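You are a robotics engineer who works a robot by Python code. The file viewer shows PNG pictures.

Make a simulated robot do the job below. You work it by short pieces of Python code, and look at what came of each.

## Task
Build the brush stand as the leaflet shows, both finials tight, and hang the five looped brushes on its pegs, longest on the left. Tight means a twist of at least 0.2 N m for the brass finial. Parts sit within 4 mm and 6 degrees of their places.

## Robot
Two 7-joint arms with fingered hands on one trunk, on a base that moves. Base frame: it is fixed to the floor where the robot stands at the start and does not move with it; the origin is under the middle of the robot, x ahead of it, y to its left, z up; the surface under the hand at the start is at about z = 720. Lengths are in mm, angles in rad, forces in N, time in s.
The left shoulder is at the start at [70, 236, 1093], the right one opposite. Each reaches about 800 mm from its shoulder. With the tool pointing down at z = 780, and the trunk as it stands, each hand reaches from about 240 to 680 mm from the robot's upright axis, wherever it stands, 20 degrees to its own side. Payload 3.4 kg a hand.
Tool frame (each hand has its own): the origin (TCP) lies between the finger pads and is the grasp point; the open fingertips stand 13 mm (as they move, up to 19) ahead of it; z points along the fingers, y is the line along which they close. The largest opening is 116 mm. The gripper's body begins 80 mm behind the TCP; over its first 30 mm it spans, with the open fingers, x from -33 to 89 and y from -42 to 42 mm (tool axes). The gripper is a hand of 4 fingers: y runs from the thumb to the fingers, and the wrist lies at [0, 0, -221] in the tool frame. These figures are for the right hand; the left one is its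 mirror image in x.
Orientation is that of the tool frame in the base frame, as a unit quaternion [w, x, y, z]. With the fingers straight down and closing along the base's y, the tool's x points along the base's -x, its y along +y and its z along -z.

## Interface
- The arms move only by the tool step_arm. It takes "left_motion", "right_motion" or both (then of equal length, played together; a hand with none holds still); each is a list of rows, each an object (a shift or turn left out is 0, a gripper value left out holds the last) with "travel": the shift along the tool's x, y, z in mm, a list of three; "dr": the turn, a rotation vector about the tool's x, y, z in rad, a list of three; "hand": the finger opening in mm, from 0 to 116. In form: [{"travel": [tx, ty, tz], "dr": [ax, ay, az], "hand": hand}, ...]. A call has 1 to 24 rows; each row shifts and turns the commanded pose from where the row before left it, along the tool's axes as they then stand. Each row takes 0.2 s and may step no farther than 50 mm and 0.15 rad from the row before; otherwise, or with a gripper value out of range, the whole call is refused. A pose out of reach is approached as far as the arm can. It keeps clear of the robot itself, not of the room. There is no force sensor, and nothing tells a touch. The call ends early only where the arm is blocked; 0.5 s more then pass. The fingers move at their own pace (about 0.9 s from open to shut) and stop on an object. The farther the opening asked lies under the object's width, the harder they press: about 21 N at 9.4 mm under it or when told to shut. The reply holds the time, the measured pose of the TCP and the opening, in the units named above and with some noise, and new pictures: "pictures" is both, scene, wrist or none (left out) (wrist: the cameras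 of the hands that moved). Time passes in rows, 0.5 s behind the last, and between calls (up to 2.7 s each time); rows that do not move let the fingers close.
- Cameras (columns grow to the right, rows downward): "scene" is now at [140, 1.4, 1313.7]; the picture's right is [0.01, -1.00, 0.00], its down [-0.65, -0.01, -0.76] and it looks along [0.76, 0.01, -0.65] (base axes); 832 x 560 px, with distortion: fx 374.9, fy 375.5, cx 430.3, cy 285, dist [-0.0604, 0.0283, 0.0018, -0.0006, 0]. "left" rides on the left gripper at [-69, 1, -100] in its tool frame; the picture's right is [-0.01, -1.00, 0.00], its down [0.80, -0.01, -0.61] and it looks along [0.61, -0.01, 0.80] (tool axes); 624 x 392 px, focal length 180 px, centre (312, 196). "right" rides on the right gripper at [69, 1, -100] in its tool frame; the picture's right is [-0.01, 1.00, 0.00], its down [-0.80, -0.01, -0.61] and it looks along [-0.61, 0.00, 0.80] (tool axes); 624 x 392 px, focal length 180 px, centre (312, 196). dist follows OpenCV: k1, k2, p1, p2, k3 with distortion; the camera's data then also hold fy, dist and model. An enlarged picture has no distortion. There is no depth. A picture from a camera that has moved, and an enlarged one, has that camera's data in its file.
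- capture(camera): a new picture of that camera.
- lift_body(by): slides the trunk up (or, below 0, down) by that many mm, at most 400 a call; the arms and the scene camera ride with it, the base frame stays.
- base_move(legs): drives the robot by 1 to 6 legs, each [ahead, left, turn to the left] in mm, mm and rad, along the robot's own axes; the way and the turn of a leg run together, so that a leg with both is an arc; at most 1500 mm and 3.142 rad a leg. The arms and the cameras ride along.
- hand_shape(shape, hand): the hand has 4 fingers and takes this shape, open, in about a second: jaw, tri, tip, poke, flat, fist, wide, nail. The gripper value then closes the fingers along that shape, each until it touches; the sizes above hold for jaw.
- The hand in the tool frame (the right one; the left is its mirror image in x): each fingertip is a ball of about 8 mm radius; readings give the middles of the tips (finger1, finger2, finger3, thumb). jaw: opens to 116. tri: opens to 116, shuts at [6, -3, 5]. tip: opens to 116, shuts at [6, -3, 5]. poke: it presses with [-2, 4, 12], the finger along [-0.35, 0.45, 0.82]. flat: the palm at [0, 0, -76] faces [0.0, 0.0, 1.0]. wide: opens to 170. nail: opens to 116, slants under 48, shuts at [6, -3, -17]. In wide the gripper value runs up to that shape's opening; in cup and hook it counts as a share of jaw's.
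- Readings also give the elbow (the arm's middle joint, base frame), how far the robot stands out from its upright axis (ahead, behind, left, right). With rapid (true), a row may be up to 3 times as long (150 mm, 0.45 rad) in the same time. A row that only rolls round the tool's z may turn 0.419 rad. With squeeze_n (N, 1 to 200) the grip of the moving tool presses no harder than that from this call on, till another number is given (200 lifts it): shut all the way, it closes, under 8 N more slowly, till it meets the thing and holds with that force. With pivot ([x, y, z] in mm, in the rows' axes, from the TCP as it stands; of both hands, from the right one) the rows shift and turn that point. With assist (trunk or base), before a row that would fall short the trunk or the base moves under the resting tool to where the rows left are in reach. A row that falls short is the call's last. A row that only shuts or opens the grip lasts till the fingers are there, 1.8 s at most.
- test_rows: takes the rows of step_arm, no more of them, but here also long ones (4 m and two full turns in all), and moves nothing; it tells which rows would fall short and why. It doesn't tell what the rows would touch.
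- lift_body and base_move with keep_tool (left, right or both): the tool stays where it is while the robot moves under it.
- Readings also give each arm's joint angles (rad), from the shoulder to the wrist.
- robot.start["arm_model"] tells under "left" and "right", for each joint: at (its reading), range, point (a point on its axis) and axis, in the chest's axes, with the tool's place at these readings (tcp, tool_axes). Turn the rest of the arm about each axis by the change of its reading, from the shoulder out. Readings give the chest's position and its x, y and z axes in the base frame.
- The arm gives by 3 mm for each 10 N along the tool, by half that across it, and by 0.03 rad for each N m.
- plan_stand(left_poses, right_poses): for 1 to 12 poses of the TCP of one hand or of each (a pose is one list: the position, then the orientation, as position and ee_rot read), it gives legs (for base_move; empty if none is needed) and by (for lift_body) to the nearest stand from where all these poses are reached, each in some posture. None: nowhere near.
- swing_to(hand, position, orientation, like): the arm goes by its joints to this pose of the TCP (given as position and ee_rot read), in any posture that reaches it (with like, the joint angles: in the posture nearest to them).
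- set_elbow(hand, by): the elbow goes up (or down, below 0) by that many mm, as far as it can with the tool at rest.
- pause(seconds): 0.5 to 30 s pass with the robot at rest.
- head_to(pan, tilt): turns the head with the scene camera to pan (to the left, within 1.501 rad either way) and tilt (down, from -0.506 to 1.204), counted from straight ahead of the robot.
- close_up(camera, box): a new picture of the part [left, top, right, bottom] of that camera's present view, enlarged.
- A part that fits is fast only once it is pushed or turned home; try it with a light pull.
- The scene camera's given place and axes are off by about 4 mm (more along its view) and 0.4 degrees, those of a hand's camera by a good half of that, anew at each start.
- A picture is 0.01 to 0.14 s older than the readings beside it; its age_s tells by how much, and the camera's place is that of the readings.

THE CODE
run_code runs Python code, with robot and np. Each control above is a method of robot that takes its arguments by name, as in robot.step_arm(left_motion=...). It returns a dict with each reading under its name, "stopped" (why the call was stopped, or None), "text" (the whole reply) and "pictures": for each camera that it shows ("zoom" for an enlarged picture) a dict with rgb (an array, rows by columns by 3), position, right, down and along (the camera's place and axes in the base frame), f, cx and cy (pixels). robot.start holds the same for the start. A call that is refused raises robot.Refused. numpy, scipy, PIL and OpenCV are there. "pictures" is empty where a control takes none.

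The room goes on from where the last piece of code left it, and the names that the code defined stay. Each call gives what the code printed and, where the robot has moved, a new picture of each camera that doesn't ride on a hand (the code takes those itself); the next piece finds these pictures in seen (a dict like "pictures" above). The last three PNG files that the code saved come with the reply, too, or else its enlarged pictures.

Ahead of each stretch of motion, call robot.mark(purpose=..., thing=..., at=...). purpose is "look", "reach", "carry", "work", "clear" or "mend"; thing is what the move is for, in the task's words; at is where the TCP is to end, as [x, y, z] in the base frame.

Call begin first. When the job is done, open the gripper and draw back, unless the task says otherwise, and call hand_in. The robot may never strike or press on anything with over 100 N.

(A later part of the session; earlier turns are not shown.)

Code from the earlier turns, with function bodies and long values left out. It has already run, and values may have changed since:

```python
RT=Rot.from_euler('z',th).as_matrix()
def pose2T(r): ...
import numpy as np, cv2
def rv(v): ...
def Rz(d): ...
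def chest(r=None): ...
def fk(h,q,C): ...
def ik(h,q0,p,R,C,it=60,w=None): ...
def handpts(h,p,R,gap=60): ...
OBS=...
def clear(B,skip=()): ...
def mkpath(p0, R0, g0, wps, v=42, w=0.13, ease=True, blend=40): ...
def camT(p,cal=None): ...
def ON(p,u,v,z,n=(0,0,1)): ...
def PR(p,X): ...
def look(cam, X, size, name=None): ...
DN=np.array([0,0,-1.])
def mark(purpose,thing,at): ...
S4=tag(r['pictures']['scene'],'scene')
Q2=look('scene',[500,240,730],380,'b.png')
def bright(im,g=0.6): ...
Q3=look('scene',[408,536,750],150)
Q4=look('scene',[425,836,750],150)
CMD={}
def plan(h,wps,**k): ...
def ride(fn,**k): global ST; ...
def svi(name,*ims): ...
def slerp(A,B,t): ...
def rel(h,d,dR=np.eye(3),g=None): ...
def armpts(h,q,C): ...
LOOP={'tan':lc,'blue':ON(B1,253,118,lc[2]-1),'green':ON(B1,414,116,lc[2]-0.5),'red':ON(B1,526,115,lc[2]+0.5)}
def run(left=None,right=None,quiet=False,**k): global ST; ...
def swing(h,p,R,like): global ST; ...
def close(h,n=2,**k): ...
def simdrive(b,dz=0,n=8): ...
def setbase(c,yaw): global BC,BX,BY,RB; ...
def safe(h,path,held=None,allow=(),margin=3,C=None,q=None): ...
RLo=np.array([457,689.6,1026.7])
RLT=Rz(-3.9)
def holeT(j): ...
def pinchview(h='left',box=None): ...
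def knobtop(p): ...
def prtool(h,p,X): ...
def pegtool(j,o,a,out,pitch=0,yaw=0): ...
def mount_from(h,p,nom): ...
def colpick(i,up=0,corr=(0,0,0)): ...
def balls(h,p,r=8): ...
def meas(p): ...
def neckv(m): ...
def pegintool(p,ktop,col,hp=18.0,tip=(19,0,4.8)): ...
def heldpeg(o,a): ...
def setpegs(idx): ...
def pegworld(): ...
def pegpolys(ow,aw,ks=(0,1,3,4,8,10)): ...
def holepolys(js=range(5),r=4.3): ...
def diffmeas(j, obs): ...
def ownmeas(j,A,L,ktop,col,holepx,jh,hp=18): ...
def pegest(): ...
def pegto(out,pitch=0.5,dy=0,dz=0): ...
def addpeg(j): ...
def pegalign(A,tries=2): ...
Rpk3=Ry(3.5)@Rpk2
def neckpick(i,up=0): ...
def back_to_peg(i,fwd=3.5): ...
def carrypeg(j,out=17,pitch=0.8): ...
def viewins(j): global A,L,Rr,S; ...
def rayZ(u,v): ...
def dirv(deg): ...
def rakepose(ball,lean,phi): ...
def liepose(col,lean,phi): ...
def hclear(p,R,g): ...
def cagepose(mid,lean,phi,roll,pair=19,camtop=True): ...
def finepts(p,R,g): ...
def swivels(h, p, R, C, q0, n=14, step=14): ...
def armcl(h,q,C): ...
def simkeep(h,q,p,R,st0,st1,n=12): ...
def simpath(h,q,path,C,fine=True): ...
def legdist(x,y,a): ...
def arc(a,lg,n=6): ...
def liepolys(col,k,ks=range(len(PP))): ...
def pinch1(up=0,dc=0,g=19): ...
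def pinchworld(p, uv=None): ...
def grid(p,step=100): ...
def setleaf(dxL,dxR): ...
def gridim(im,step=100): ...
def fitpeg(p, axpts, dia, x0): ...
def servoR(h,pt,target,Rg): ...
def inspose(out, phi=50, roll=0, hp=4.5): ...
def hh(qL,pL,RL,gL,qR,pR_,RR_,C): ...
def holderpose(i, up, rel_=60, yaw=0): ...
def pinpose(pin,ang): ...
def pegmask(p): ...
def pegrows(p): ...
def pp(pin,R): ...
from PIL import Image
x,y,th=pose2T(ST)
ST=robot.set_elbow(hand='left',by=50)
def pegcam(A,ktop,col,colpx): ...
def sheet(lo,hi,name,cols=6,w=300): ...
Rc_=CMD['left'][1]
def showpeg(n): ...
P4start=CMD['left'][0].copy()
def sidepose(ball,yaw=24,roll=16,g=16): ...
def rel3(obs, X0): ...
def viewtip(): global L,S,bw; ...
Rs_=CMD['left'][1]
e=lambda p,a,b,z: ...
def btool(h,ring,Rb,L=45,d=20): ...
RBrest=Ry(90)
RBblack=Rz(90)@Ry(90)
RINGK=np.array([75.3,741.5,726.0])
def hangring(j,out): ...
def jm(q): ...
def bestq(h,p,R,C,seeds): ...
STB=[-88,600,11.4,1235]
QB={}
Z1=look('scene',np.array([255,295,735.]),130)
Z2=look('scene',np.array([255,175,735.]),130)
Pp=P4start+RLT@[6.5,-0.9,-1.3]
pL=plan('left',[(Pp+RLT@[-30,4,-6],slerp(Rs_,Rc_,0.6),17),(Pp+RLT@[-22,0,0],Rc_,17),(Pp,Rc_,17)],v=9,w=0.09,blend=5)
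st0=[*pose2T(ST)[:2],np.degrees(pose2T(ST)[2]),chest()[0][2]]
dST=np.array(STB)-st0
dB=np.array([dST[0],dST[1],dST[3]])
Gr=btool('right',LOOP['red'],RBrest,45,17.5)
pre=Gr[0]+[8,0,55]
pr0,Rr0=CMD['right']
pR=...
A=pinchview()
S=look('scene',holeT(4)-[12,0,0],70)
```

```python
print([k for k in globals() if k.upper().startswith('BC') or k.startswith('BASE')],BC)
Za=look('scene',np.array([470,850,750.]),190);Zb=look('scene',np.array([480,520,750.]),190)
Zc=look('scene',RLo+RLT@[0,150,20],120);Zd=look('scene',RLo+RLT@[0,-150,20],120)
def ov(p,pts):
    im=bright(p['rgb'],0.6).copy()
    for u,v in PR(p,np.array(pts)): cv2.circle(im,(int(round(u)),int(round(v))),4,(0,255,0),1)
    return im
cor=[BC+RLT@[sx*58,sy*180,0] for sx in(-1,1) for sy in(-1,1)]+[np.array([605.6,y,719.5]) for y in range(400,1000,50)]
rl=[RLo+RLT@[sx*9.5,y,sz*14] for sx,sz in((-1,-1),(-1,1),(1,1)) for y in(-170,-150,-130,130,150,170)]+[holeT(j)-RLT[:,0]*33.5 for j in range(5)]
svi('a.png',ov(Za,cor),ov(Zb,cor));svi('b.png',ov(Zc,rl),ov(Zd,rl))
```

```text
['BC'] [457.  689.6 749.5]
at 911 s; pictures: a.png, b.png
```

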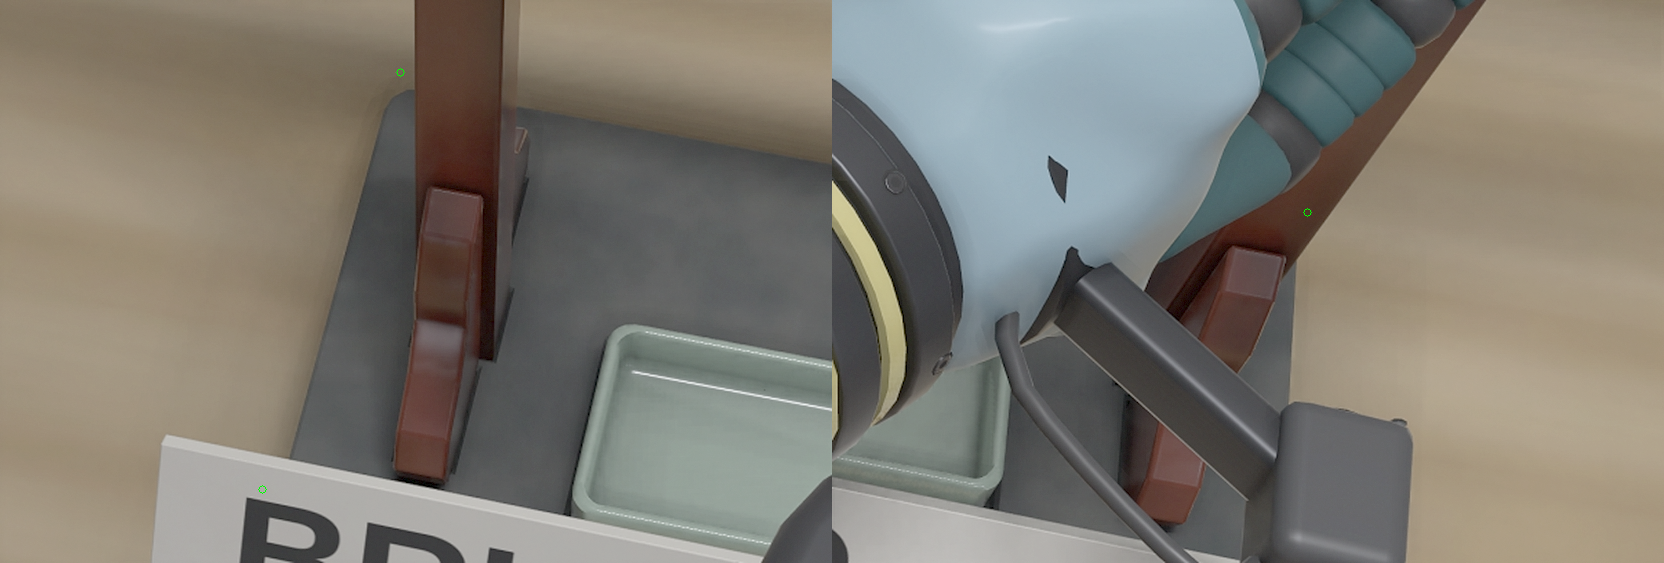

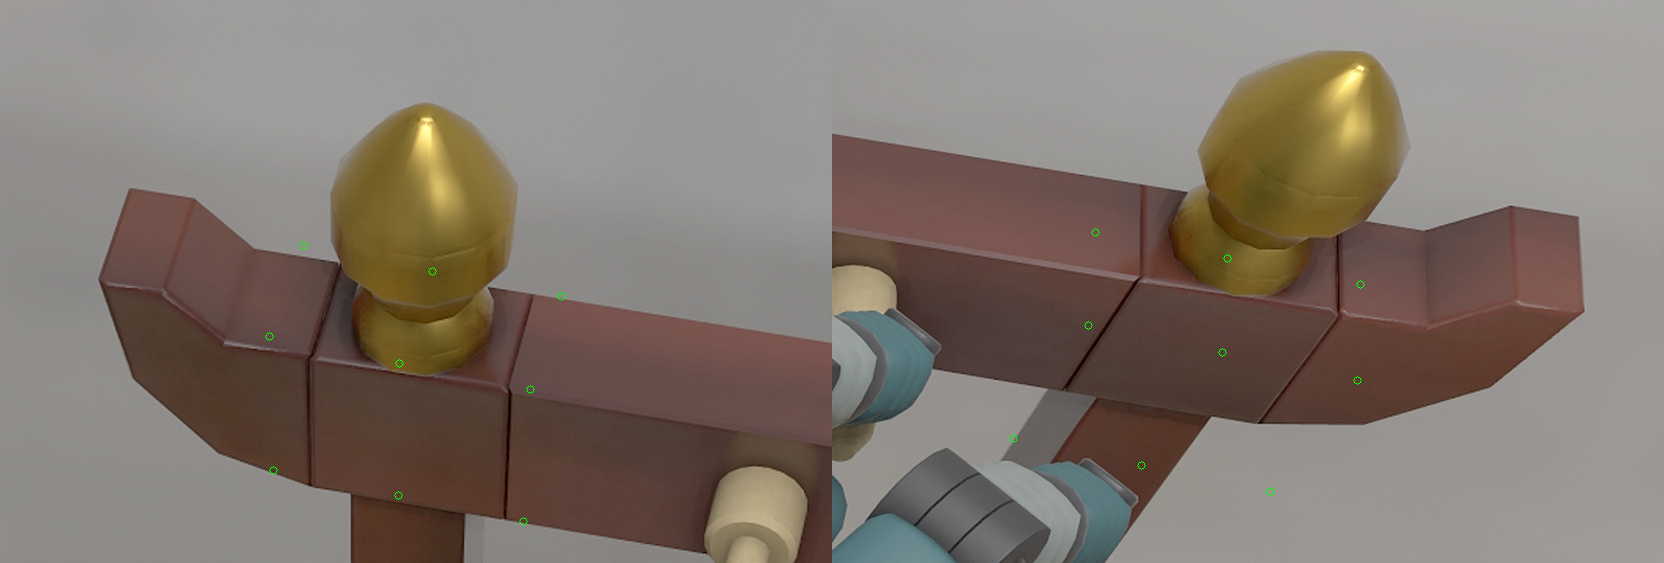

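```python
zt=RLo[2]+14
pl=[ON(Zc,314,358,zt),ON(Zc,512,391,zt),ON(Zc,340,263,zt),ON(Zc,532,294,zt)]
pr=[ON(Zd,1142-832,279,zt),ON(Zd,1339-832,313,zt),ON(Zd,1143-832,185,zt),ON(Zd,1340-832,218,zt)]
cl_,cr_=np.mean(pl,0),np.mean(pr,0);print(cl_,cr_,np.linalg.norm(cl_-cr_),(cl_+cr_)/2,np.degrees(np.arctan2(-(cl_-cr_)[0],(cl_-cr_)[1])))
names=['S0','S1','S2','S3','Z3','Z4','Z5','Z6','P1','P2','P3','P4','P5','P6','S4']
T=[]
for n in names:
    p=globals()[n];im=cv2.resize(bright(p['rgb'],0.7),(330,222),interpolation=cv2.INTER_AREA).copy();cv2.putText(im,n,(3,14),0,0.5,(255,255,0),1);T.append(im)
Image.fromarray(np.vstack([np.hstack(T[i:i+5]) for i in range(0,15,5)])).save('a.png')
```

```text
[ 465.6  837.6 1040.7] [ 458.6  537.2 1040.7] 300.48878090016626 [ 462.1  687.4 1040.7] -1.3198051545581468
at 911 s; pictures: a.png
```

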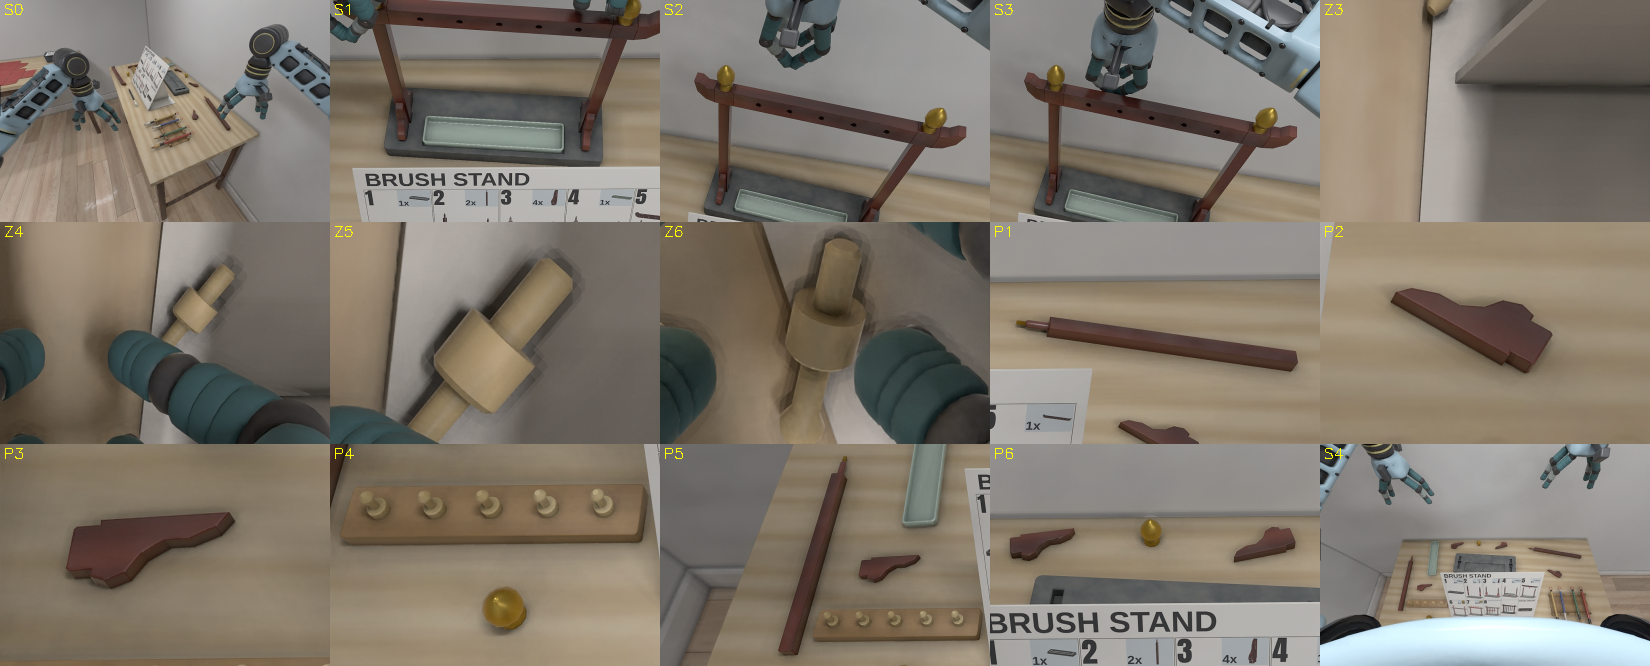

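```python
names=['Q%d'%i for i in range(1,14)]+['A3','A4']
T=[]
for n in names:
    p=globals()[n];im=cv2.resize(bright(p['rgb'],0.7),(330,222),interpolation=cv2.INTER_AREA).copy();cv2.putText(im,n,(3,14),0,0.5,(255,255,0),1);T.append(im)
Image.fromarray(np.vstack([np.hstack(T[i:i+5]) for i in range(0,15,5)])).save('a.png')
svi('b.png',bright(S4['rgb'],0.7))
```

```text
at 911 s; pictures: a.png, b.png
```

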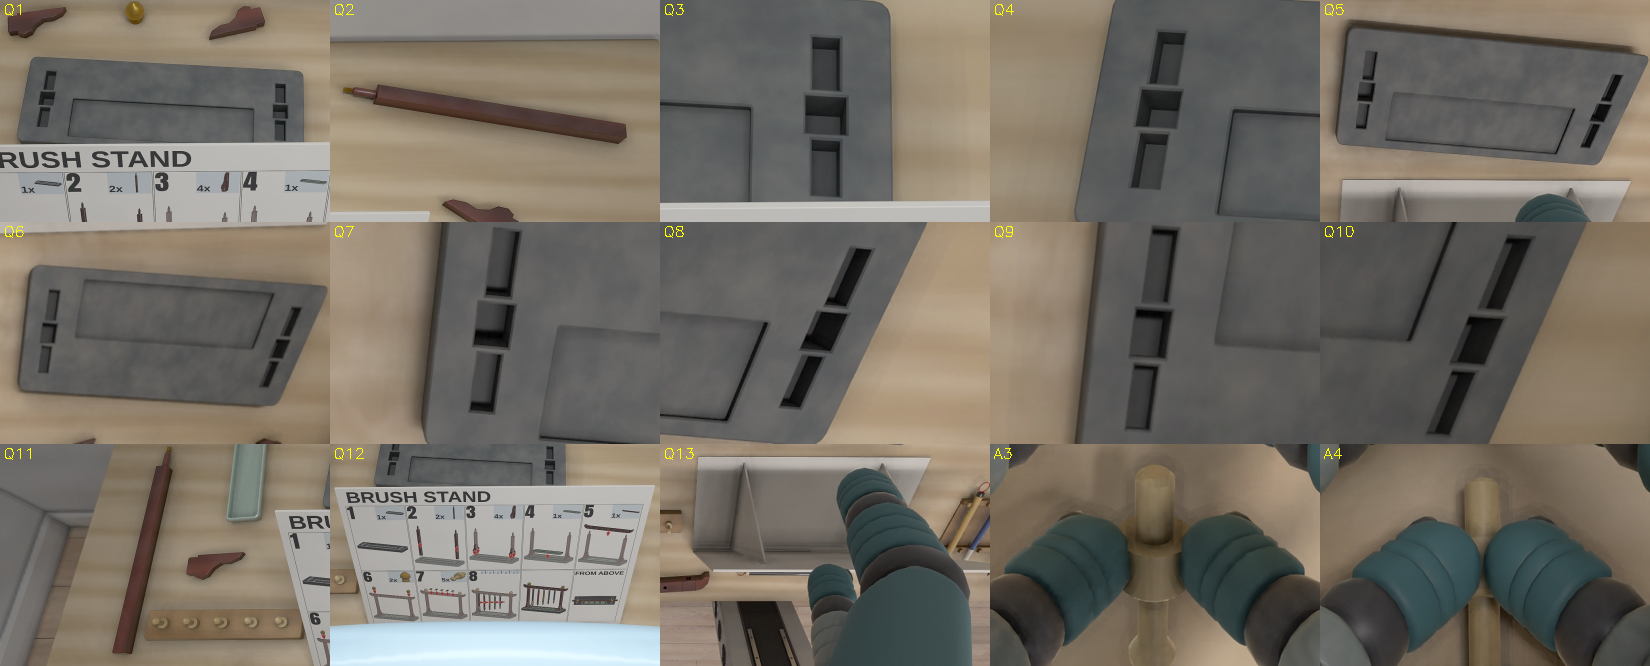

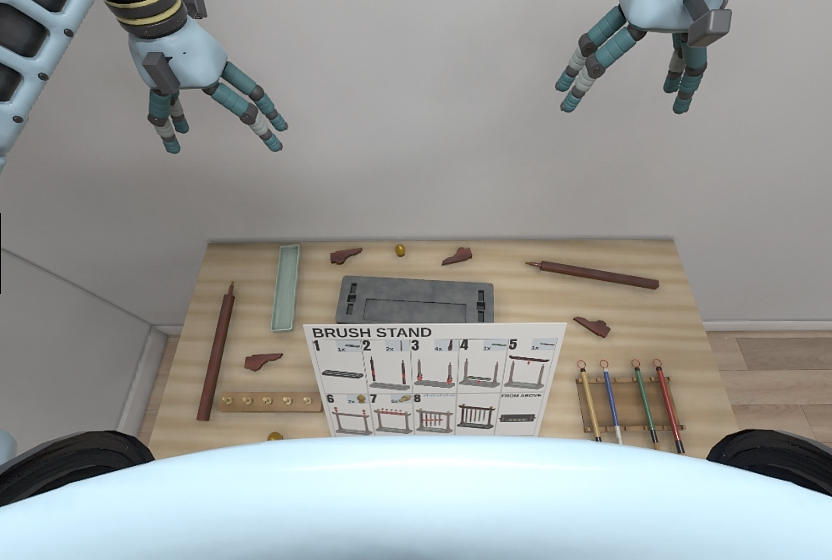

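```python
k=832/330
mR=ON(Q3,(826-660)*k,115*563/222,749.5);mL=ON(Q4,(1159-990)*k,108*563/222,749.5)
B0c=(mR+mL)/2;print(mL,mR,B0c,np.linalg.norm(mL-mR),np.degrees(np.arctan2(-(mL-mR)[0],(mL-mR)[1])))
now=(cl_+cr_)/2;print('shift',now[:2]-B0c[:2],np.linalg.norm(now[:2]-B0c[:2]))
# check of the frame: the table's back edge and a brush loop, then and now
Zt=look('scene',np.array([605,1000,719.5]),200);svi('a.png',ov(Zt,[np.array([605.6,y,719.5]) for y in range(900,1150,25)]),ov(Q2,[np.array([605.6,y,719.5]) for y in range(100,600,25)]))
```

```text
[426.7 833.8 749.5] [406.7 535.2 749.5] [416.7 684.5 749.5] 299.3148387115094 -3.8223112996541153
shift [45.4  2.9] 45.47271705985503
at 911 s; pictures: a.png
```

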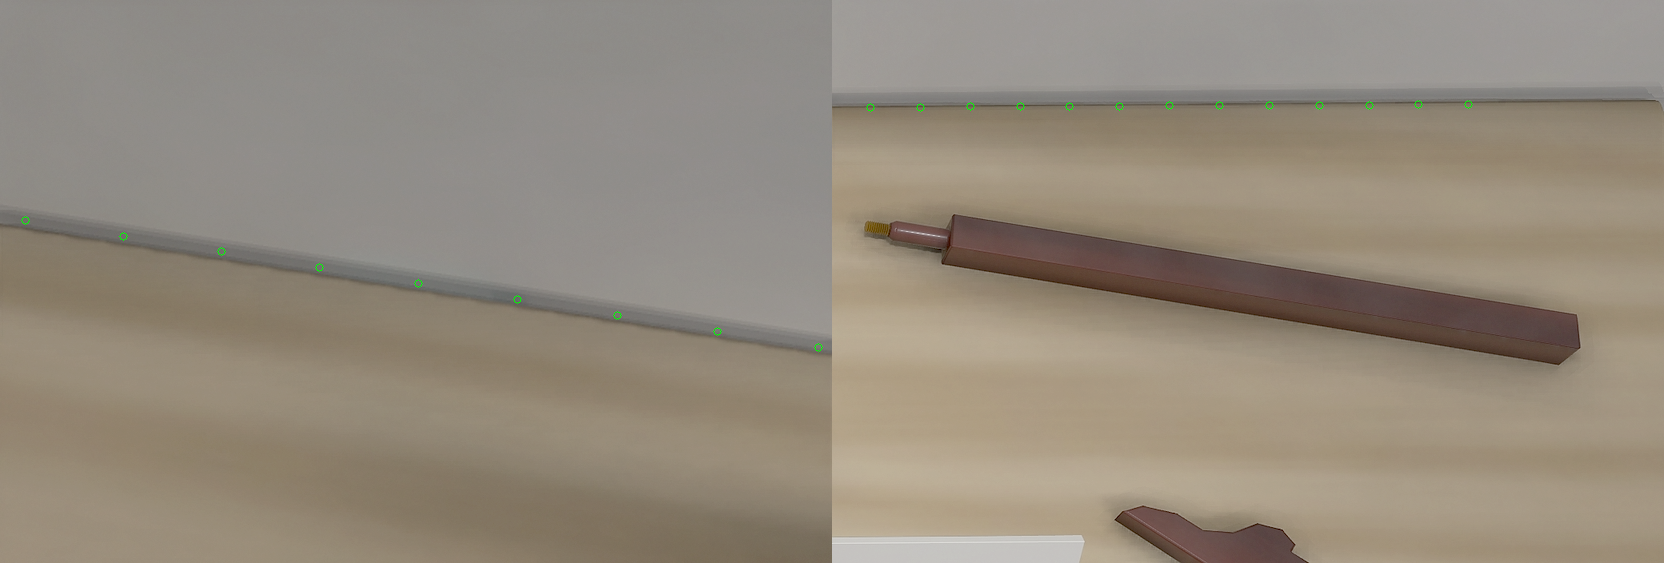

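```python
def movestand(c,yaw):
    global RLo,RLT,BC
    Rn=Rz(yaw);dR=Rn@RLT.T;c0=np.array([RLo[0],RLo[1],0]);c1=np.array([c[0],c[1],0])
    for k in list(OBS):
        if k.startswith(('base','post','tip','br','bu','trayin','railon','fin','pegin')) and k!='brushes':
            p,R,hs=OBS[k];OBS[k]=(c1+dR@(np.array(p,float)-c0),dR@np.array(R),hs)
    RLo=np.array([c[0],c[1],RLo[2]]);BC=np.array([c[0],c[1],BC[2]]);RLT=Rn
movestand((462.1,687.4),-1.32)
print(pegcam(A,(319,189),(301,196),127))
mark('reach','last peg',CMD['left'][0]+RLT@[7,-0.6,0.5])
run(left=[rel('left',RLT@np.array([6.5,-0.6,0.6])*u) for u in(0.6,1)])
A=pinchview();svi('a.png',bright(A['rgb'],0.6))
```

```text
{'collar_top': array([16.6, -1.1, -0.3]), 'axis': [1.0, 0.005, -0.004], 'neck': array([ 7.1, -1.2, -0.2]), 'pivot': array([34.6, -1.1, -0.3])}
left at [ 409.6  582.9 1032.2] off cmd [-2.1  1.3 -0.2] mrad [ 1.4  2.5 -7. ] gap 16.6 q [0.62, 0.01, -1.39, 1.36, -1.0, -0.38, 1.68] elbow [  88.2  991.2 1087.4]
at 912 s; pictures: scene, a.png
```

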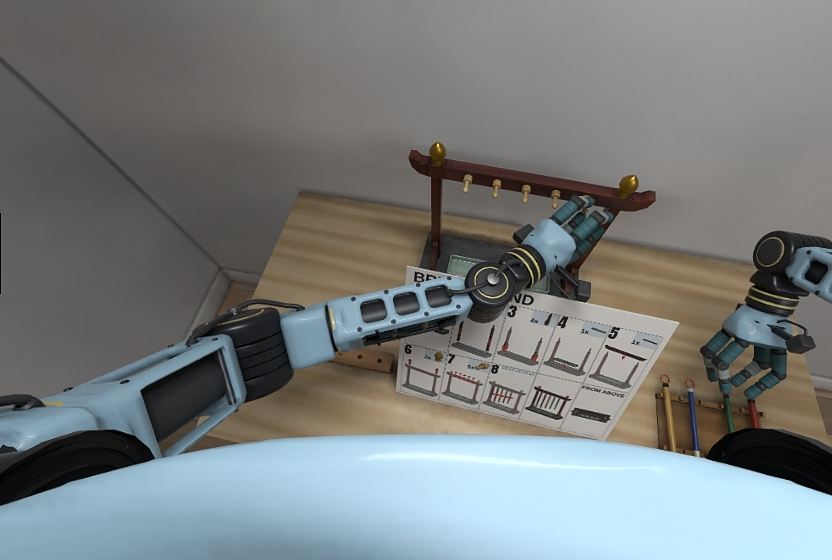

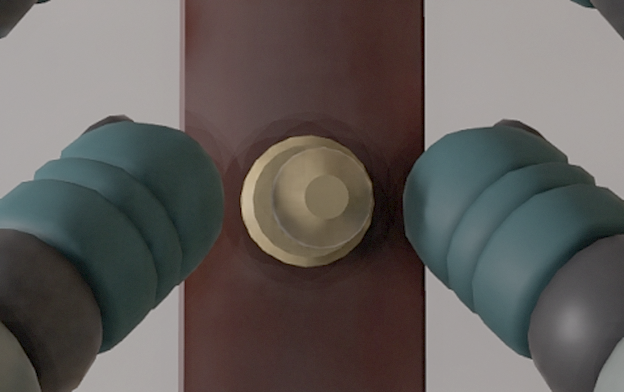

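```python
mark('work','last peg',CMD['left'][0]+RLT@[-6,0,0])
S0p=look('scene',holeT(4)-[12,0,0],110)
close('left',n=1,squeeze_n=6)
run(left=[rel('left',RLT@[-3,0,0]),rel('left',RLT@[-6,0,0])],squeeze_n=6)
A=pinchview();S=look('scene',holeT(4)-[12,0,0],110);svi('a.png',bright(S0p['rgb'],0.6),bright(S['rgb'],0.6));svi('b.png',bright(A['rgb'],0.6))
```

```text
left at [ 409.7  582.7 1032.4] off cmd [-1.9  1.1  0. ] mrad [ 1.4  2.5 -7. ] gap 0.0 q [0.62, 0.01, -1.39, 1.36, -1.0, -0.38, 1.68] elbow [  88.2  991.2 1087.4]
left at [ 403.8  583.4 1031.4] off cmd [-1.8  1.7 -1. ] mrad [ 1.4  2.5 -7. ] gap 0.0 q [0.62, 0.02, -1.4, 1.39, -0.99, -0.39, 1.66] elbow [  87.3  993.4 1089. ]
at 914 s; pictures: scene, a.png, b.png
```

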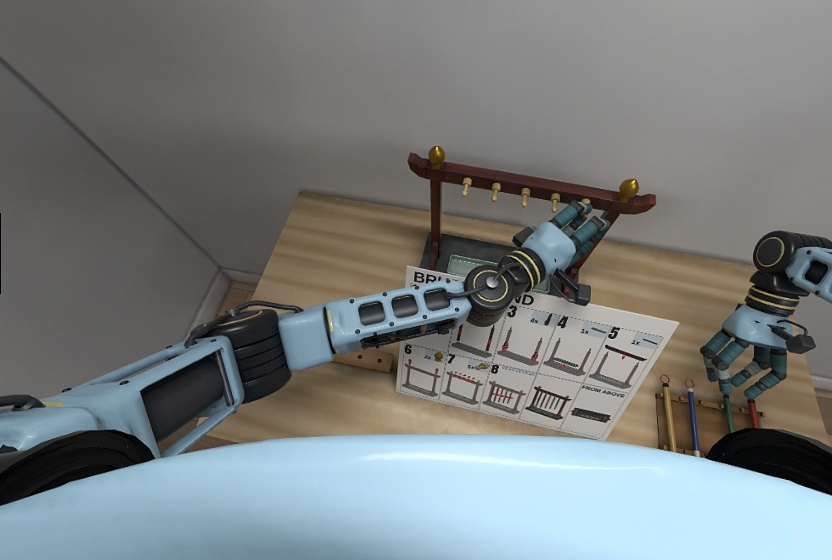

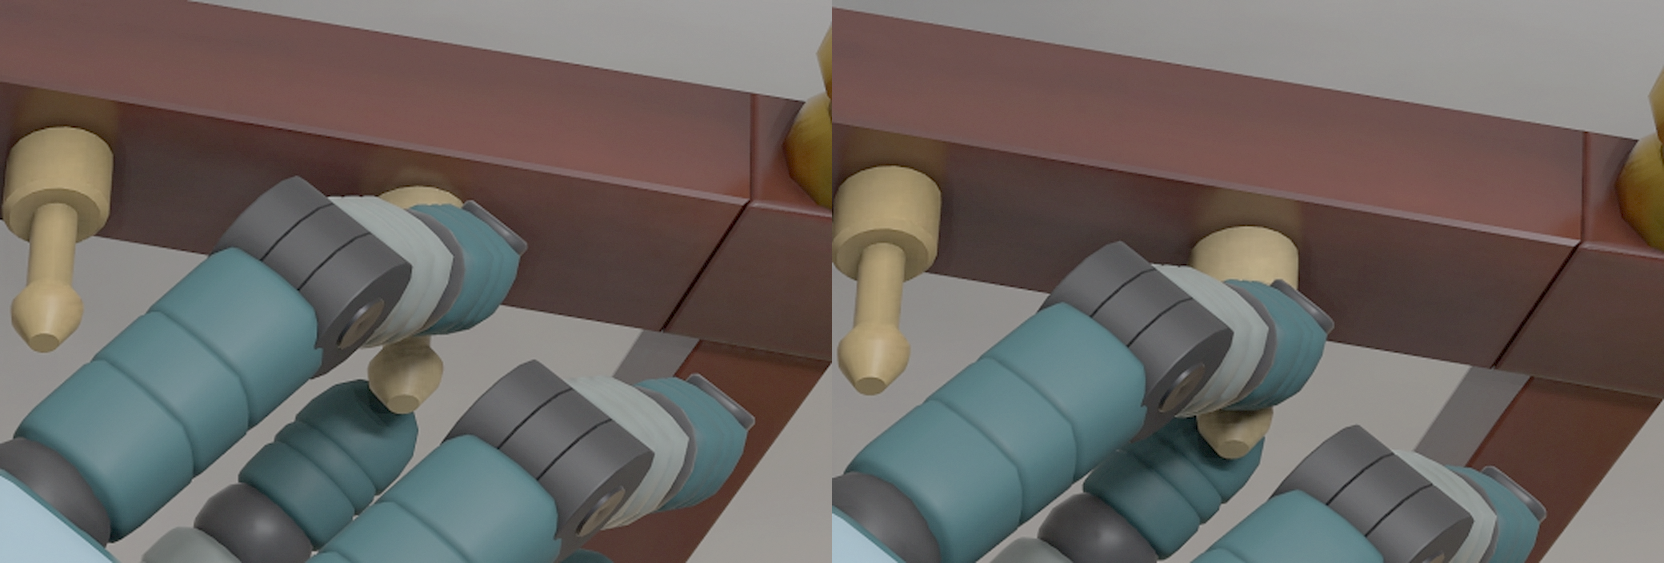

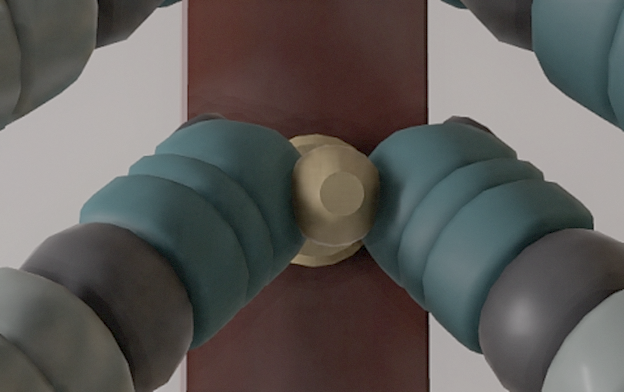

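```python
Gk=btool('left',RINGK,RBblack,60,17.5);preK=Gk[0]+[0,14,62]
p0,R0=CMD['left']
rel1=[rel('left',RLT@[3,0,0]),rel('left',RLT@[5,0,0]),rel('left',RLT@[5,0,0],g=18)]
pb=p0+RLT@[5,0,0]
pL=mkpath(pb,R0,18,[(pb+RLT@[-28,0,3],R0,18),(np.array([320,660,1075.]),slerp(R0,Gk[1],0.12),20),(np.array([190,840,1060.]),slerp(R0,Gk[1],0.55),24),(np.array([95,875,960.]),slerp(R0,Gk[1],0.9),24),(preK-dB,Gk[1],24)],v=38,w=0.12,blend=25)
q=safe('left',pL,allow=('hand-pegin4',),margin=5)
print([round(clear(handpts('left',*x))['leaf']) for x in pL])
```

```text
left 18 rows; ik err 2.0 q [1.06, 1.14, -2.27, 2.01, -0.29, 0.41, 2.22] q2max 1.35 elbow [ -17.3 1234.  1228.7] {'hand-leaf': (14, 0), 'hand-pegin3': (32, 0), 'hand-pegin4': (4, 0)}
[14, 22, 27, 34, 40, 49, 53, 66, 84, 93, 99, 105, 112, 119, 123, 118, 113, 111]
at 914 s; pictures: none, as the robot has not moved
```

```python
def simswing(h,q0,q1,C,g=24,held=None,n=25):
    worst={};pts=[]
    for t in np.linspace(0,1,n):
        q=np.array(q0)+(np.array(q1)-np.array(q0))*t;p,R,_,_=fk(h,q,C);pts.append(p)
        parts=[('hand',handpts(h,p,R,g)),('arm',armpts(h,q,C))]
        if held is not None: B=np.array(held,float);B[:,:3]=B[:,:3]@R.T+p;parts.append(('held',B))
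        for nm,B in parts:
            for k,d in clear(B).items():
                if d<min(45,worst.get(nm+'-'+k,(1e9,))[0]): worst[nm+'-'+k]=(round(d),round(t,2))
    print(worst,np.round(pts[::4]).tolist())
C0=chest()
W1=(np.array([322,690,1085.]),rv(RLT[:,1]*0+np.cross(R0[:,2],DN)*np.radians(14))@R0)
pL=mkpath(pb,R0,18,[(pb+RLT@[-28,0,3],R0,18),(*W1,24)],v=34,w=0.1,blend=20)
q1=safe('left',pL,allow=('hand-pegin4',),margin=5)
for W2 in[(preK-dB,Gk[1])]:
    b=bestq('left',*W2,C0,[QB['black','pick']]);q2,ep,er=ik('left',QB['black','pick'],*W2,C0);print(np.round(q2,2).tolist(),ep,er,np.round(b[1],2).tolist())
    simswing('left',q1,q2,C0);simswing('left',q1,b[1],C0)
```

```text
left 7 rows; ik err 0.2 q [0.9, 0.52, -1.57, 2.16, -0.18, -0.78, 1.23] q2max 0.52 elbow [  95.7 1126.3 1155.1] {'hand-leaf': (14, 0), 'hand-railon': (30, 0), 'hand-pegin3': (31, 1), 'hand-pegin4': (1, 0), 'arm-leaf': (34, 0)}
[-0.56, 0.79, -0.31, 2.01, 1.62, -1.08, -0.18] 0.16959418434643952 0.0003647280209338369 [-0.56, 0.79, -0.31, 2.01, 1.62, -1.08, -0.18]
{'hand-leaf': (-14, np.float64(0.42)), 'hand-strutL': (-10, np.float64(0.46))} [[322.0, 690.0, 1085.0], [318.0, 727.0, 1022.0], [286.0, 762.0, 959.0], [234.0, 792.0, 909.0], [172.0, 817.0, 879.0], [113.0, 842.0, 870.0], [65.0, 871.0, 880.0]]
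{'hand-leaf': (-14, np.float64(0.42)), 'hand-strutL': (-10, np.float64(0.46))} [[322.0, 690.0, 1085.0], [318.0, 727.0, 1022.0], [286.0, 762.0, 959.0], [234.0, 792.0, 909.0], [172.0, 817.0, 879.0], [113.0, 842.0, 870.0], [65.0, 871.0, 880.0]]
at 914 s; pictures: none, as the robot has not moved
```

```python
Rq=lambda t:fk('left',q1+(q2-q1)*t,C0)[1]
for tt in((0.3,0.62),(0.45,0.75),(0.2,0.5)):
    pL=mkpath(pb,R0,18,[(pb+RLT@[-28,0,3],R0,18),(*W1,24),(np.array([230,830,1070.]),Rq(tt[0]),24),(np.array([115,885,985.]),Rq(tt[1]),24),(preK-dB,Gk[1],24)],v=38,w=0.12,blend=25)
    try: q=safe('left',pL,allow=('hand-pegin4',),margin=5)
    except AssertionError as e: print(e)
def qtrace(h,path,q=None,C=None,step=2):
    C=C or chest();q=np.array(ST[h+'_joint angles']) if q is None else q
    for i,(p,R,g) in enumerate(path):
        q,ep,er=ik(h,q,p,R,C)
        if i%step==0 or i==len(path)-1: print(i,p.round().tolist(),np.round(q,2).tolist(),round(ep,1))
    return q
qtrace('left',pL)
```

```text
left 19 rows; ik err 22.1 q [0.86, 1.19, -2.04, 2.01, 2.62, -0.44, -0.73] q2max 1.35 elbow [ -39.3 1234.9 1219.3] {'hand-leaf': (14, 0), 'hand-railon': (34, 0), 'hand-pegin3': (30, 1), 'hand-pegin4': (4, 0)}
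('too close', {}, np.float64(22.105157271877175))
left 19 rows; ik err 0.7 q [0.64, 1.22, -1.78, 2.01, 2.43, -0.49, -0.58] q2max 1.42 elbow [ -59.6 1233.6 1210. ] {'hand-leaf': (14, 0), 'hand-pegin3': (30, 1), 'hand-pegin4': (4, 0)}
left 20 rows; ik err 32.7 q [0.83, 1.19, -2.0, 2.01, 2.58, -0.45, -0.7] q2max 1.37 elbow [ -42.5 1234.8 1217.8] {'hand-leaf': (14, 0), 'hand-pegin3': (30, 1), 'hand-pegin4': (4, 0)}
('too close', {}, np.float64(32.70160191993784))
0 [391.0, 584.0, 1035.0] [0.61, 0.05, -1.42, 1.45, -0.93, -0.43, 1.62] 0.0
2 [351.0, 638.0, 1061.0] [0.76, 0.31, -1.53, 1.87, -0.47, -0.64, 1.33] 0.1
4 [316.0, 699.0, 1083.0] [0.9, 0.55, -1.57, 2.19, -0.17, -0.79, 1.22] 0.0
6 [276.0, 760.0, 1077.0] [0.91, 0.81, -1.58, 2.42, -0.02, -0.82, 1.23] 0.0
8 [235.0, 821.0, 1070.0] [1.43, 1.0, -2.07, 2.51, -0.02, -0.68, 1.59] 21.0
10 [183.0, 853.0, 1035.0] [1.82, 1.01, -2.57, 2.51, -0.13, -0.45, 1.9] 32.7
12 [130.0, 878.0, 996.0] [1.69, 1.29, -2.57, 2.51, 0.52, -0.32, 1.17] 27.2
14 [102.0, 881.0, 957.0] [1.58, 1.37, -2.57, 2.5, 0.92, -0.28, 0.8] 0.1
16 [84.0, 876.0, 920.0] [1.27, 1.29, -2.36, 2.28, 2.05, -0.22, -0.23] 0.0
18 [68.0, 871.0, 887.0] [0.88, 1.22, -2.03, 2.05, 2.52, -0.41, -0.66] 0.1
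19 [65.0, 871.0, 880.0] [0.83, 1.19, -2.0, 2.01, 2.58, -0.45, -0.7] 0.0
at 914 s; pictures: none, as the robot has not moved
```

```python
RL_=slerp(Rpk3,Gk[1],0.3);PARK=np.array([205,935,880.])
pL=mkpath(pb,R0,18,[(pb+RLT@[-28,0,4],R0,18),(pb+[-55,50,24],slerp(R0,RL_,0.05),20),(np.array([305,900,1030.]),slerp(R0,RL_,0.3),24),(np.array([250,940,930.]),slerp(R0,RL_,0.8),24),(PARK,RL_,24)],v=38,w=0.12,blend=28)
q=safe('left',pL,allow=('hand-pegin4',),margin=5);qtrace('left',pL,step=3)
print(simkeep('left',q,PARK,RL_,st0,STB))
```

```text
left 20 rows; ik err 0.2 q [1.59, 0.81, -2.57, 1.77, -0.24, 0.48, 2.61] q2max 1.23 elbow [  83.4 1201.3 1291.6] {'hand-leaf': (7, 6), 'hand-pegin3': (30, 1), 'hand-pegin4': (4, 0)}
0 [391.0, 584.0, 1036.0] [0.61, 0.05, -1.42, 1.45, -0.94, -0.43, 1.62] 0.0
3 [347.0, 679.0, 1052.0] [0.69, 0.46, -1.48, 1.94, -0.55, -0.53, 1.47] 0.0
6 [326.0, 788.0, 1041.0] [0.75, 0.86, -1.47, 2.15, -0.37, -0.37, 1.53] 0.0
9 [304.0, 895.0, 1027.0] [0.91, 1.23, -1.59, 2.19, -0.17, -0.07, 1.58] 0.2
12 [279.0, 919.0, 982.0] [1.65, 1.12, -2.39, 2.11, 0.13, 0.06, 1.7] 0.1
15 [253.0, 937.0, 937.0] [1.73, 0.97, -2.55, 1.95, -0.25, 0.28, 2.38] 0.1
18 [211.0, 936.0, 887.0] [1.61, 0.83, -2.57, 1.79, -0.25, 0.46, 2.59] 0.0
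19 [205.0, 935.0, 880.0] [1.59, 0.81, -2.57, 1.77, -0.24, 0.48, 2.61] 0.1
(array([ 0.5,  1.3, -1. ,  1.7, -1. ,  1.2,  3. ]), (109, 'finL'))
at 914 s; pictures: none, as the robot has not moved
```

```python
for s1,s2,s3,zz in((0.15,0.6,0.9,1020),(0.22,0.75,0.95,1000),(0.1,0.5,0.85,1000)):
    pL=mkpath(pb,R0,18,[(pb+RLT@[-28,0,4],R0,18),(pb+[-50,60,24],slerp(R0,RL_,s1),20),(np.array([340,890,zz]),slerp(R0,RL_,s2),24),(np.array([290,950,915.]),slerp(R0,RL_,s3),24),(PARK,RL_,24)],v=38,w=0.12,blend=28)
    try:
        q=safe('left',pL,allow=('hand-pegin4',),margin=5);qtrace('left',pL,step=4)
        print(simkeep('left',q,PARK,RL_,st0,STB))
    except AssertionError as e: print(e)
```

```text
left 17 rows; ik err 0.2 q [1.59, 0.81, -2.57, 1.77, -0.24, 0.48, 2.61] q2max 0.87 elbow [  83.3 1201.4 1291.5] {'hand-leaf': (15, 0), 'hand-pegin3': (27, 1), 'hand-pegin4': (4, 0)}
0 [391.0, 584.0, 1036.0] [0.62, 0.05, -1.42, 1.45, -0.92, -0.43, 1.61] 0.0
4 [354.0, 716.0, 1046.0] [0.93, 0.58, -1.56, 2.01, -0.0, -0.53, 1.41] 0.0
8 [342.0, 861.0, 1024.0] [1.75, 0.83, -2.31, 2.02, 0.97, -0.02, 1.17] 0.0
12 [299.0, 939.0, 934.0] [1.74, 0.75, -2.55, 1.71, -0.06, 0.47, 2.44] 0.0
16 [205.0, 935.0, 880.0] [1.59, 0.81, -2.57, 1.77, -0.24, 0.48, 2.61] 0.2
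(array([ 0.5,  1.3, -1. ,  1.7, -1. ,  1.2,  3. ]), (109, 'finL'))
left 17 rows; ik err 0.2 q [1.59, 0.81, -2.57, 1.77, -0.24, 0.48, 2.61] q2max 0.81 elbow [  83.5 1201.3 1291.5] {'hand-leaf': (11, 7), 'hand-pegin1': (34, 5), 'hand-pegin3': (28, 1), 'hand-pegin4': (4, 0)}
0 [391.0, 584.0, 1036.0] [0.62, 0.05, -1.42, 1.46, -0.91, -0.43, 1.61] 0.0
4 [357.0, 685.0, 1047.0] [0.95, 0.47, -1.56, 1.95, 0.07, -0.59, 1.39] 0.0
8 [345.0, 828.0, 1014.0] [1.79, 0.65, -2.36, 1.95, 1.38, -0.01, 0.96] 0.0
12 [302.0, 936.0, 935.0] [1.74, 0.69, -2.56, 1.65, -0.07, 0.55, 2.54] 0.0
16 [205.0, 935.0, 880.0] [1.59, 0.81, -2.57, 1.77, -0.24, 0.48, 2.61] 0.0
(array([ 0.5,  1.3, -1. ,  1.7, -1. ,  1.2,  3. ]), (109, 'finL'))
left 18 rows; ik err 0.2 q [1.59, 0.81, -2.57, 1.77, -0.24, 0.48, 2.61] q2max 0.95 elbow [  83.4 1201.3 1291.6] {'hand-leaf': (0, 7), 'hand-railon': (34, 0), 'hand-pegin3': (26, 1), 'hand-pegin4': (4, 0)}
('too close', {'hand-leaf': (0, 7)}, np.float64(0.16734664623599266))
at 914 s; pictures: none, as the robot has not moved
```

```python
PARK=np.array([190,945,880.])
q2,ep,er=ik('left',np.array([0.1,0.7,-0.75,1.5,1.4,-1.1,0]),PARK,RL_,C0);print(np.round(q2,2).tolist(),ep)
for W in([335,900,1035],[345,920,1010]):
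    pL=mkpath(pb,R0,18,[(pb+RLT@[-28,0,4],R0,18),(pb+[-50,60,24],slerp(R0,RL_,0.08),20),(np.array(W,float),slerp(R0,RL_,0.3),24)],v=38,w=0.12,blend=28)
    q=safe('left',pL,allow=('hand-pegin4',),margin=5)
    simswing('left',q,q2,C0)
print(simkeep('left',q2,PARK,RL_,st0,STB))
```

```text
[0.07, 0.89, -0.61, 1.8, 1.57, -1.18, 0.13] 0.002718392350931935
left 11 rows; ik err 0.0 q [1.03, 1.17, -1.65, 2.1, -0.08, -0.03, 1.54] q2max 1.17 elbow [ -12.8 1236.5 1240.9] {'hand-leaf': (14, 0), 'hand-railon': (34, 0), 'hand-pegin3': (26, 1), 'hand-pegin4': (4, 0)}
{'hand-leaf': (42, np.float64(0.0))} [[335.0, 900.0, 1035.0], [363.0, 930.0, 1010.0], [367.0, 959.0, 970.0], [343.0, 977.0, 925.0], [299.0, 978.0, 888.0], [244.0, 964.0, 871.0], [190.0, 945.0, 880.0]]
left 12 rows; ik err 0.2 q [0.9, 1.15, -1.54, 1.99, -0.21, 0.06, 1.62] q2max 1.15 elbow [ -16.9 1232.8 1225.4] {'hand-leaf': (3, 8), 'hand-railon': (34, 0), 'hand-pegin3': (26, 1), 'hand-pegin4': (3, 0)}
Traceback (most recent call last):
  File "code398", line 5, in <module>
    q=safe('left',pL,allow=('hand-pegin4',),margin=5)
  File "code107", line 13, in safe
    assert not bad and err<3,('too close',bad,err)
           ^^^^^^^^^^^^^^^^^
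AssertionError: ('too close', {'hand-leaf': (3, 8)}, np.float64(0.1953907232166085))
at 914 s; pictures: none, as the robot has not moved
```

```python
pL=mkpath(pb,R0,18,[(pb+RLT@[-28,0,4],R0,18),(pb+[-50,60,26],slerp(R0,RL_,0.08),20),(np.array([335,900,1038.]),slerp(R0,RL_,0.3),24)],v=38,w=0.12,blend=28)
mark('clear','last peg',PARK)
run(left=rel1,quiet=True)
run(left=pL)
simswing('left',ST['left_joint angles'],q2,chest())
S=look('scene',RLo-[15,0,0],430)
```

```text
left at [ 334.3  901.  1038.1] off cmd [-0.7  1.   0.1] mrad [ 0.3  0.9 -0.9] gap 21.1 q [1.06, 1.18, -1.67, 2.13, -0.04, -0.05, 1.52] elbow [ -13.2 1240.  1241.1]
{'hand-leaf': (45, np.float64(0.0))} [[332.0, 900.0, 1040.0], [360.0, 930.0, 1014.0], [364.0, 958.0, 973.0], [341.0, 975.0, 928.0], [298.0, 977.0, 890.0], [243.0, 965.0, 872.0], [189.0, 947.0, 879.0]]
at 918 s; pictures: scene, 2083_zoom.png
```

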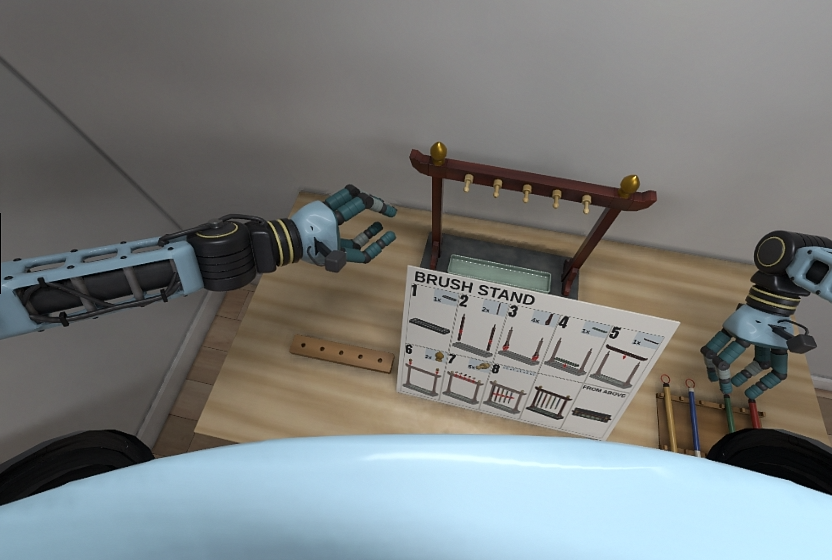

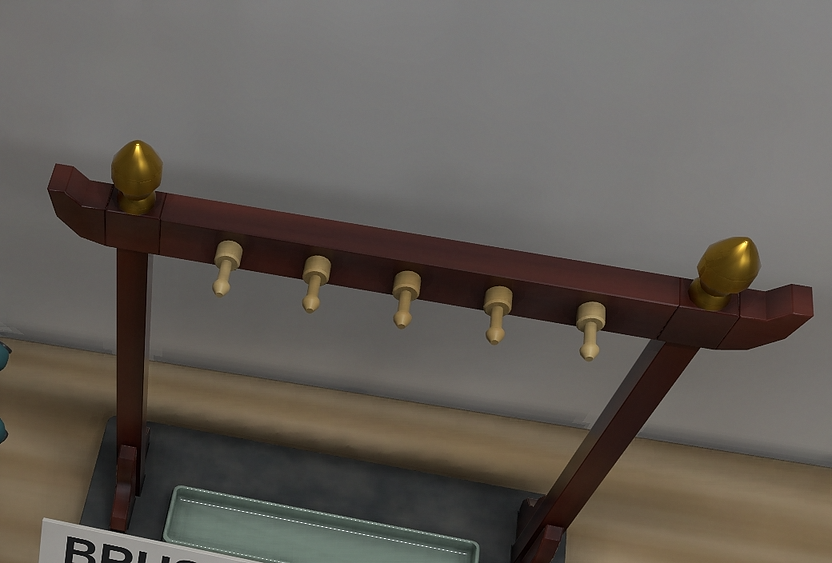

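```python
mark('reach','black brush',PARK)
swing('left',PARK,RL_,q2)
simdrive([STB[0],STB[1],np.radians(STB[2])],dz=-73)
import dis
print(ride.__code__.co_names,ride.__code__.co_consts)
```

```text
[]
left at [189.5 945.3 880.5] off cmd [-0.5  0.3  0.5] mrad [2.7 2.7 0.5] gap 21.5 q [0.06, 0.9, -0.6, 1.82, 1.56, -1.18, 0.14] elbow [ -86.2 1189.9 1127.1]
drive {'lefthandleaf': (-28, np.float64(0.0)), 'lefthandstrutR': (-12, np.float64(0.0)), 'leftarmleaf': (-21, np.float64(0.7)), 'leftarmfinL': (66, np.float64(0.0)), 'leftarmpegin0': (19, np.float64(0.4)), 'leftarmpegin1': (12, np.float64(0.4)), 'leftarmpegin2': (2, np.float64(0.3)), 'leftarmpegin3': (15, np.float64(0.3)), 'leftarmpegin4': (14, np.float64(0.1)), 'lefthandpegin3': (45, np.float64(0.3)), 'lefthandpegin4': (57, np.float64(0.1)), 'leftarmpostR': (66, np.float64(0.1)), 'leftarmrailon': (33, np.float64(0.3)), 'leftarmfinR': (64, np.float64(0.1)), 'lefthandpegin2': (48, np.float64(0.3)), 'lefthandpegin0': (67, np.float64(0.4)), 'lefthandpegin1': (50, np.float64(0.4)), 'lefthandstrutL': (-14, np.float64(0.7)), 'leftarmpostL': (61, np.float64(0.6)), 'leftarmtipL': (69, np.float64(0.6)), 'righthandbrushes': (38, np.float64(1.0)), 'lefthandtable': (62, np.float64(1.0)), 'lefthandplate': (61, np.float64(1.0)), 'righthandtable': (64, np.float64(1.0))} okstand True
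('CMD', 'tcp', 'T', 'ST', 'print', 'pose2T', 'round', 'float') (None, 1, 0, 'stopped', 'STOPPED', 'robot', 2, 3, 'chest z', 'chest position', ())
at 920 s; pictures: scene
```

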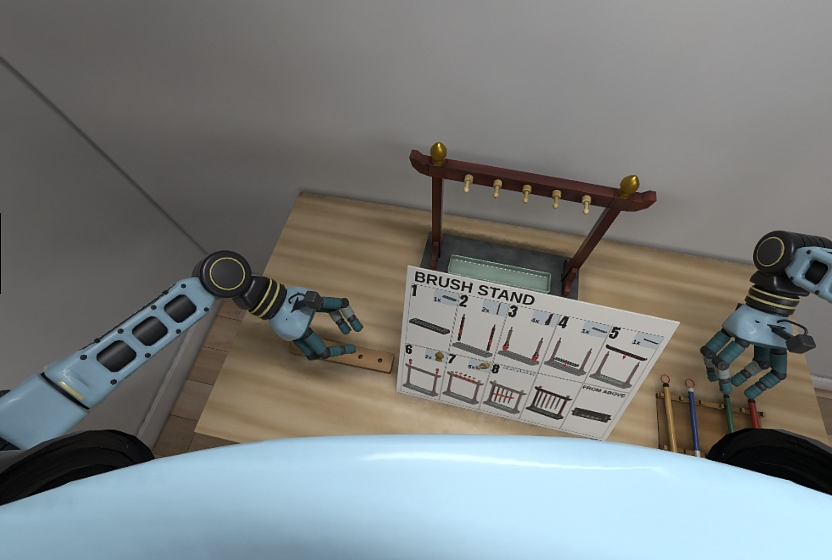

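```python
import types,builtins,collections
def gnames(co):
    s=set(i.argval for i in dis.get_instructions(co) if i.opname=='LOAD_GLOBAL')
    for c in co.co_consts:
        if isinstance(c,types.CodeType): s|=gnames(c)
    return s
use=collections.defaultdict(list)
for n,f in list(globals().items()):
    if isinstance(f,types.FunctionType) and f.__globals__ is globals():
        for g in gnames(f.__code__):
            if g in globals() and not isinstance(globals()[g],(types.FunctionType,types.ModuleType)): use[g].append(n)
for g,v in sorted(use.items()): print(g,type(globals()[g]).__name__,v[:6])
print(pose2T(ST),th,np.arctan2(RT[1,0],RT[0,0]))
```

```text
A dict ['viewpeg', 'viewins']
AM dict ['fk', 'ik', 'sweep']
B dict ['viewpeg']
BC ndarray ['setbase', 'basepoly', 'movestand']
BOXP list ['pinchview']
BRB list ['heldbr', 'hb']
BX ndarray ['slot']
BY ndarray ['setbase']
C0 tuple ['Rq']
CAL dict ['camT', 'BA']
CMD dict ['sync', 'report', 'plan', 'stretch', 'run', 'grip']
DN ndarray ['postgrasp', 'fingrasp', 'screwpose', 'cmdpose', 'rakepose', 'liepose']
E1 dict ['viewrail']
E2 dict ['viewrail']
E3 dict ['viewrail']
EW ndarray ['pegest', 'pegto', 'carrypeg']
FE list ['BA', 'add', 'hole']
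FP list ['viewfin', 'fitfin']
GAP dict ['plan', 'stretch', 'run', 'shape', 'rel', 'exact']
GP list ['leafmatch']
H tuple ['tipz', 'setposts', 'slot', 'setbase']
HELD dict ['heldpose', 'sethold', 'toolfor', 'hb']
HY list ['holeT']
JH int ['pegest', 'pegto']
KK dict ['viewfin', 'cmdpose', 'shot']
L dict ['viewins', 'viewtip']
LEAF0 dict ['setleaf']
LO ndarray ['leafmatch']
LX ndarray ['leafmatch']
LY ndarray ['leafmatch']
MOUNT dict ['raytool', 'prtool']
MOUNT0 dict ['mount_from']
MZ ndarray ['rayZ']
O ndarray ['toT', 'toB']
OBS dict ['clear', 'setposts', 'setbr', 'setbase', 'setpegs', 'addpeg']
OFFP dict ['cmdpose']
OFFR dict ['cmdpose', 'camang']
PEG list ['pegpick', 'viewpeg', 'colpick', 'setpegs', 'neckpick', 'holderpose']
PIN ndarray ['pegpick', 'pegins', 'viewpeg']
PIN2 ndarray ['colpick']
PIV dict ['turnpath']
POST dict ['postbox', 'tipz']
PP list ['viewpeg', 'pegpolys', 'liepolys']
PROF ndarray ['brpose', 'brpoly', 'bo', 'viewslot']
PSIG dict ['BA']
PT ndarray ['holes', 'postgrasp', 'ln', 'holepoly']
QR ndarray ['simpath', 'jm']
QS dict ['test', 'natural']
R0 ndarray ['pinpose']
RB ndarray ['setposts', 'viewslot', 'setbase', 'slotfit', 'basepoly']
RLT ndarray ['viewrail', 'holeT', 'pegins', 'backstop', 'pegtool', 'holepolys']
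RLo ndarray ['viewrail', 'holeT', 'backstop', 'movestand']
RT ndarray ['toT', 'toB', 'tcp', 'chest', 'camT', 'swing']
Rot type ['rv', 'logR', 'q2R', 'R2q', 'BA']
Rp_ ndarray ['pushpose']
Rpk ndarray ['pegpick', 'pegins']
Rpk2 ndarray ['colpick', 'neckpick']
Rpk3 ndarray ['neckpick']
Rr dict ['viewins']
S dict ['viewins', 'viewtip']
SG dict ['cmdpose', 'camang', 'tooloff']
ST dict ['tcp', 'chest', 'sim', 'report', 'ride', 'shape']
STD tuple ['extra']
TIP dict ['tippolys', 'viewrail', 'screwpose', 'viewfin', 'cmdpose', 'shot']
UP ndarray ['slot', 'setbase', 'fitpeg']
VF dict ['viewfin']
ZPLANE dict ['BA']
a ndarray ['pegworld', 'carrypeg']
bw ndarray ['viewtip']
cD ndarray ['pinch1']
colD ndarray ['pinch1']
fs list ['sheet']
gref ndarray ['leafmatch']
kD ndarray ['pinch1']
o ndarray ['pegworld', 'carrypeg']
q1 ndarray ['Rq']
q2 ndarray ['Rq']
robot Robot ['zoom', 'cap', 'mark', 'run', 'shape', 'check']
th float64 ['pose2T']
tp tuple ['lbpath']
[-98.7 738.   -1.1] 0.19972711095008744 -1.1217271109500875
at 920 s; pictures: none, as the robot has not moved
```

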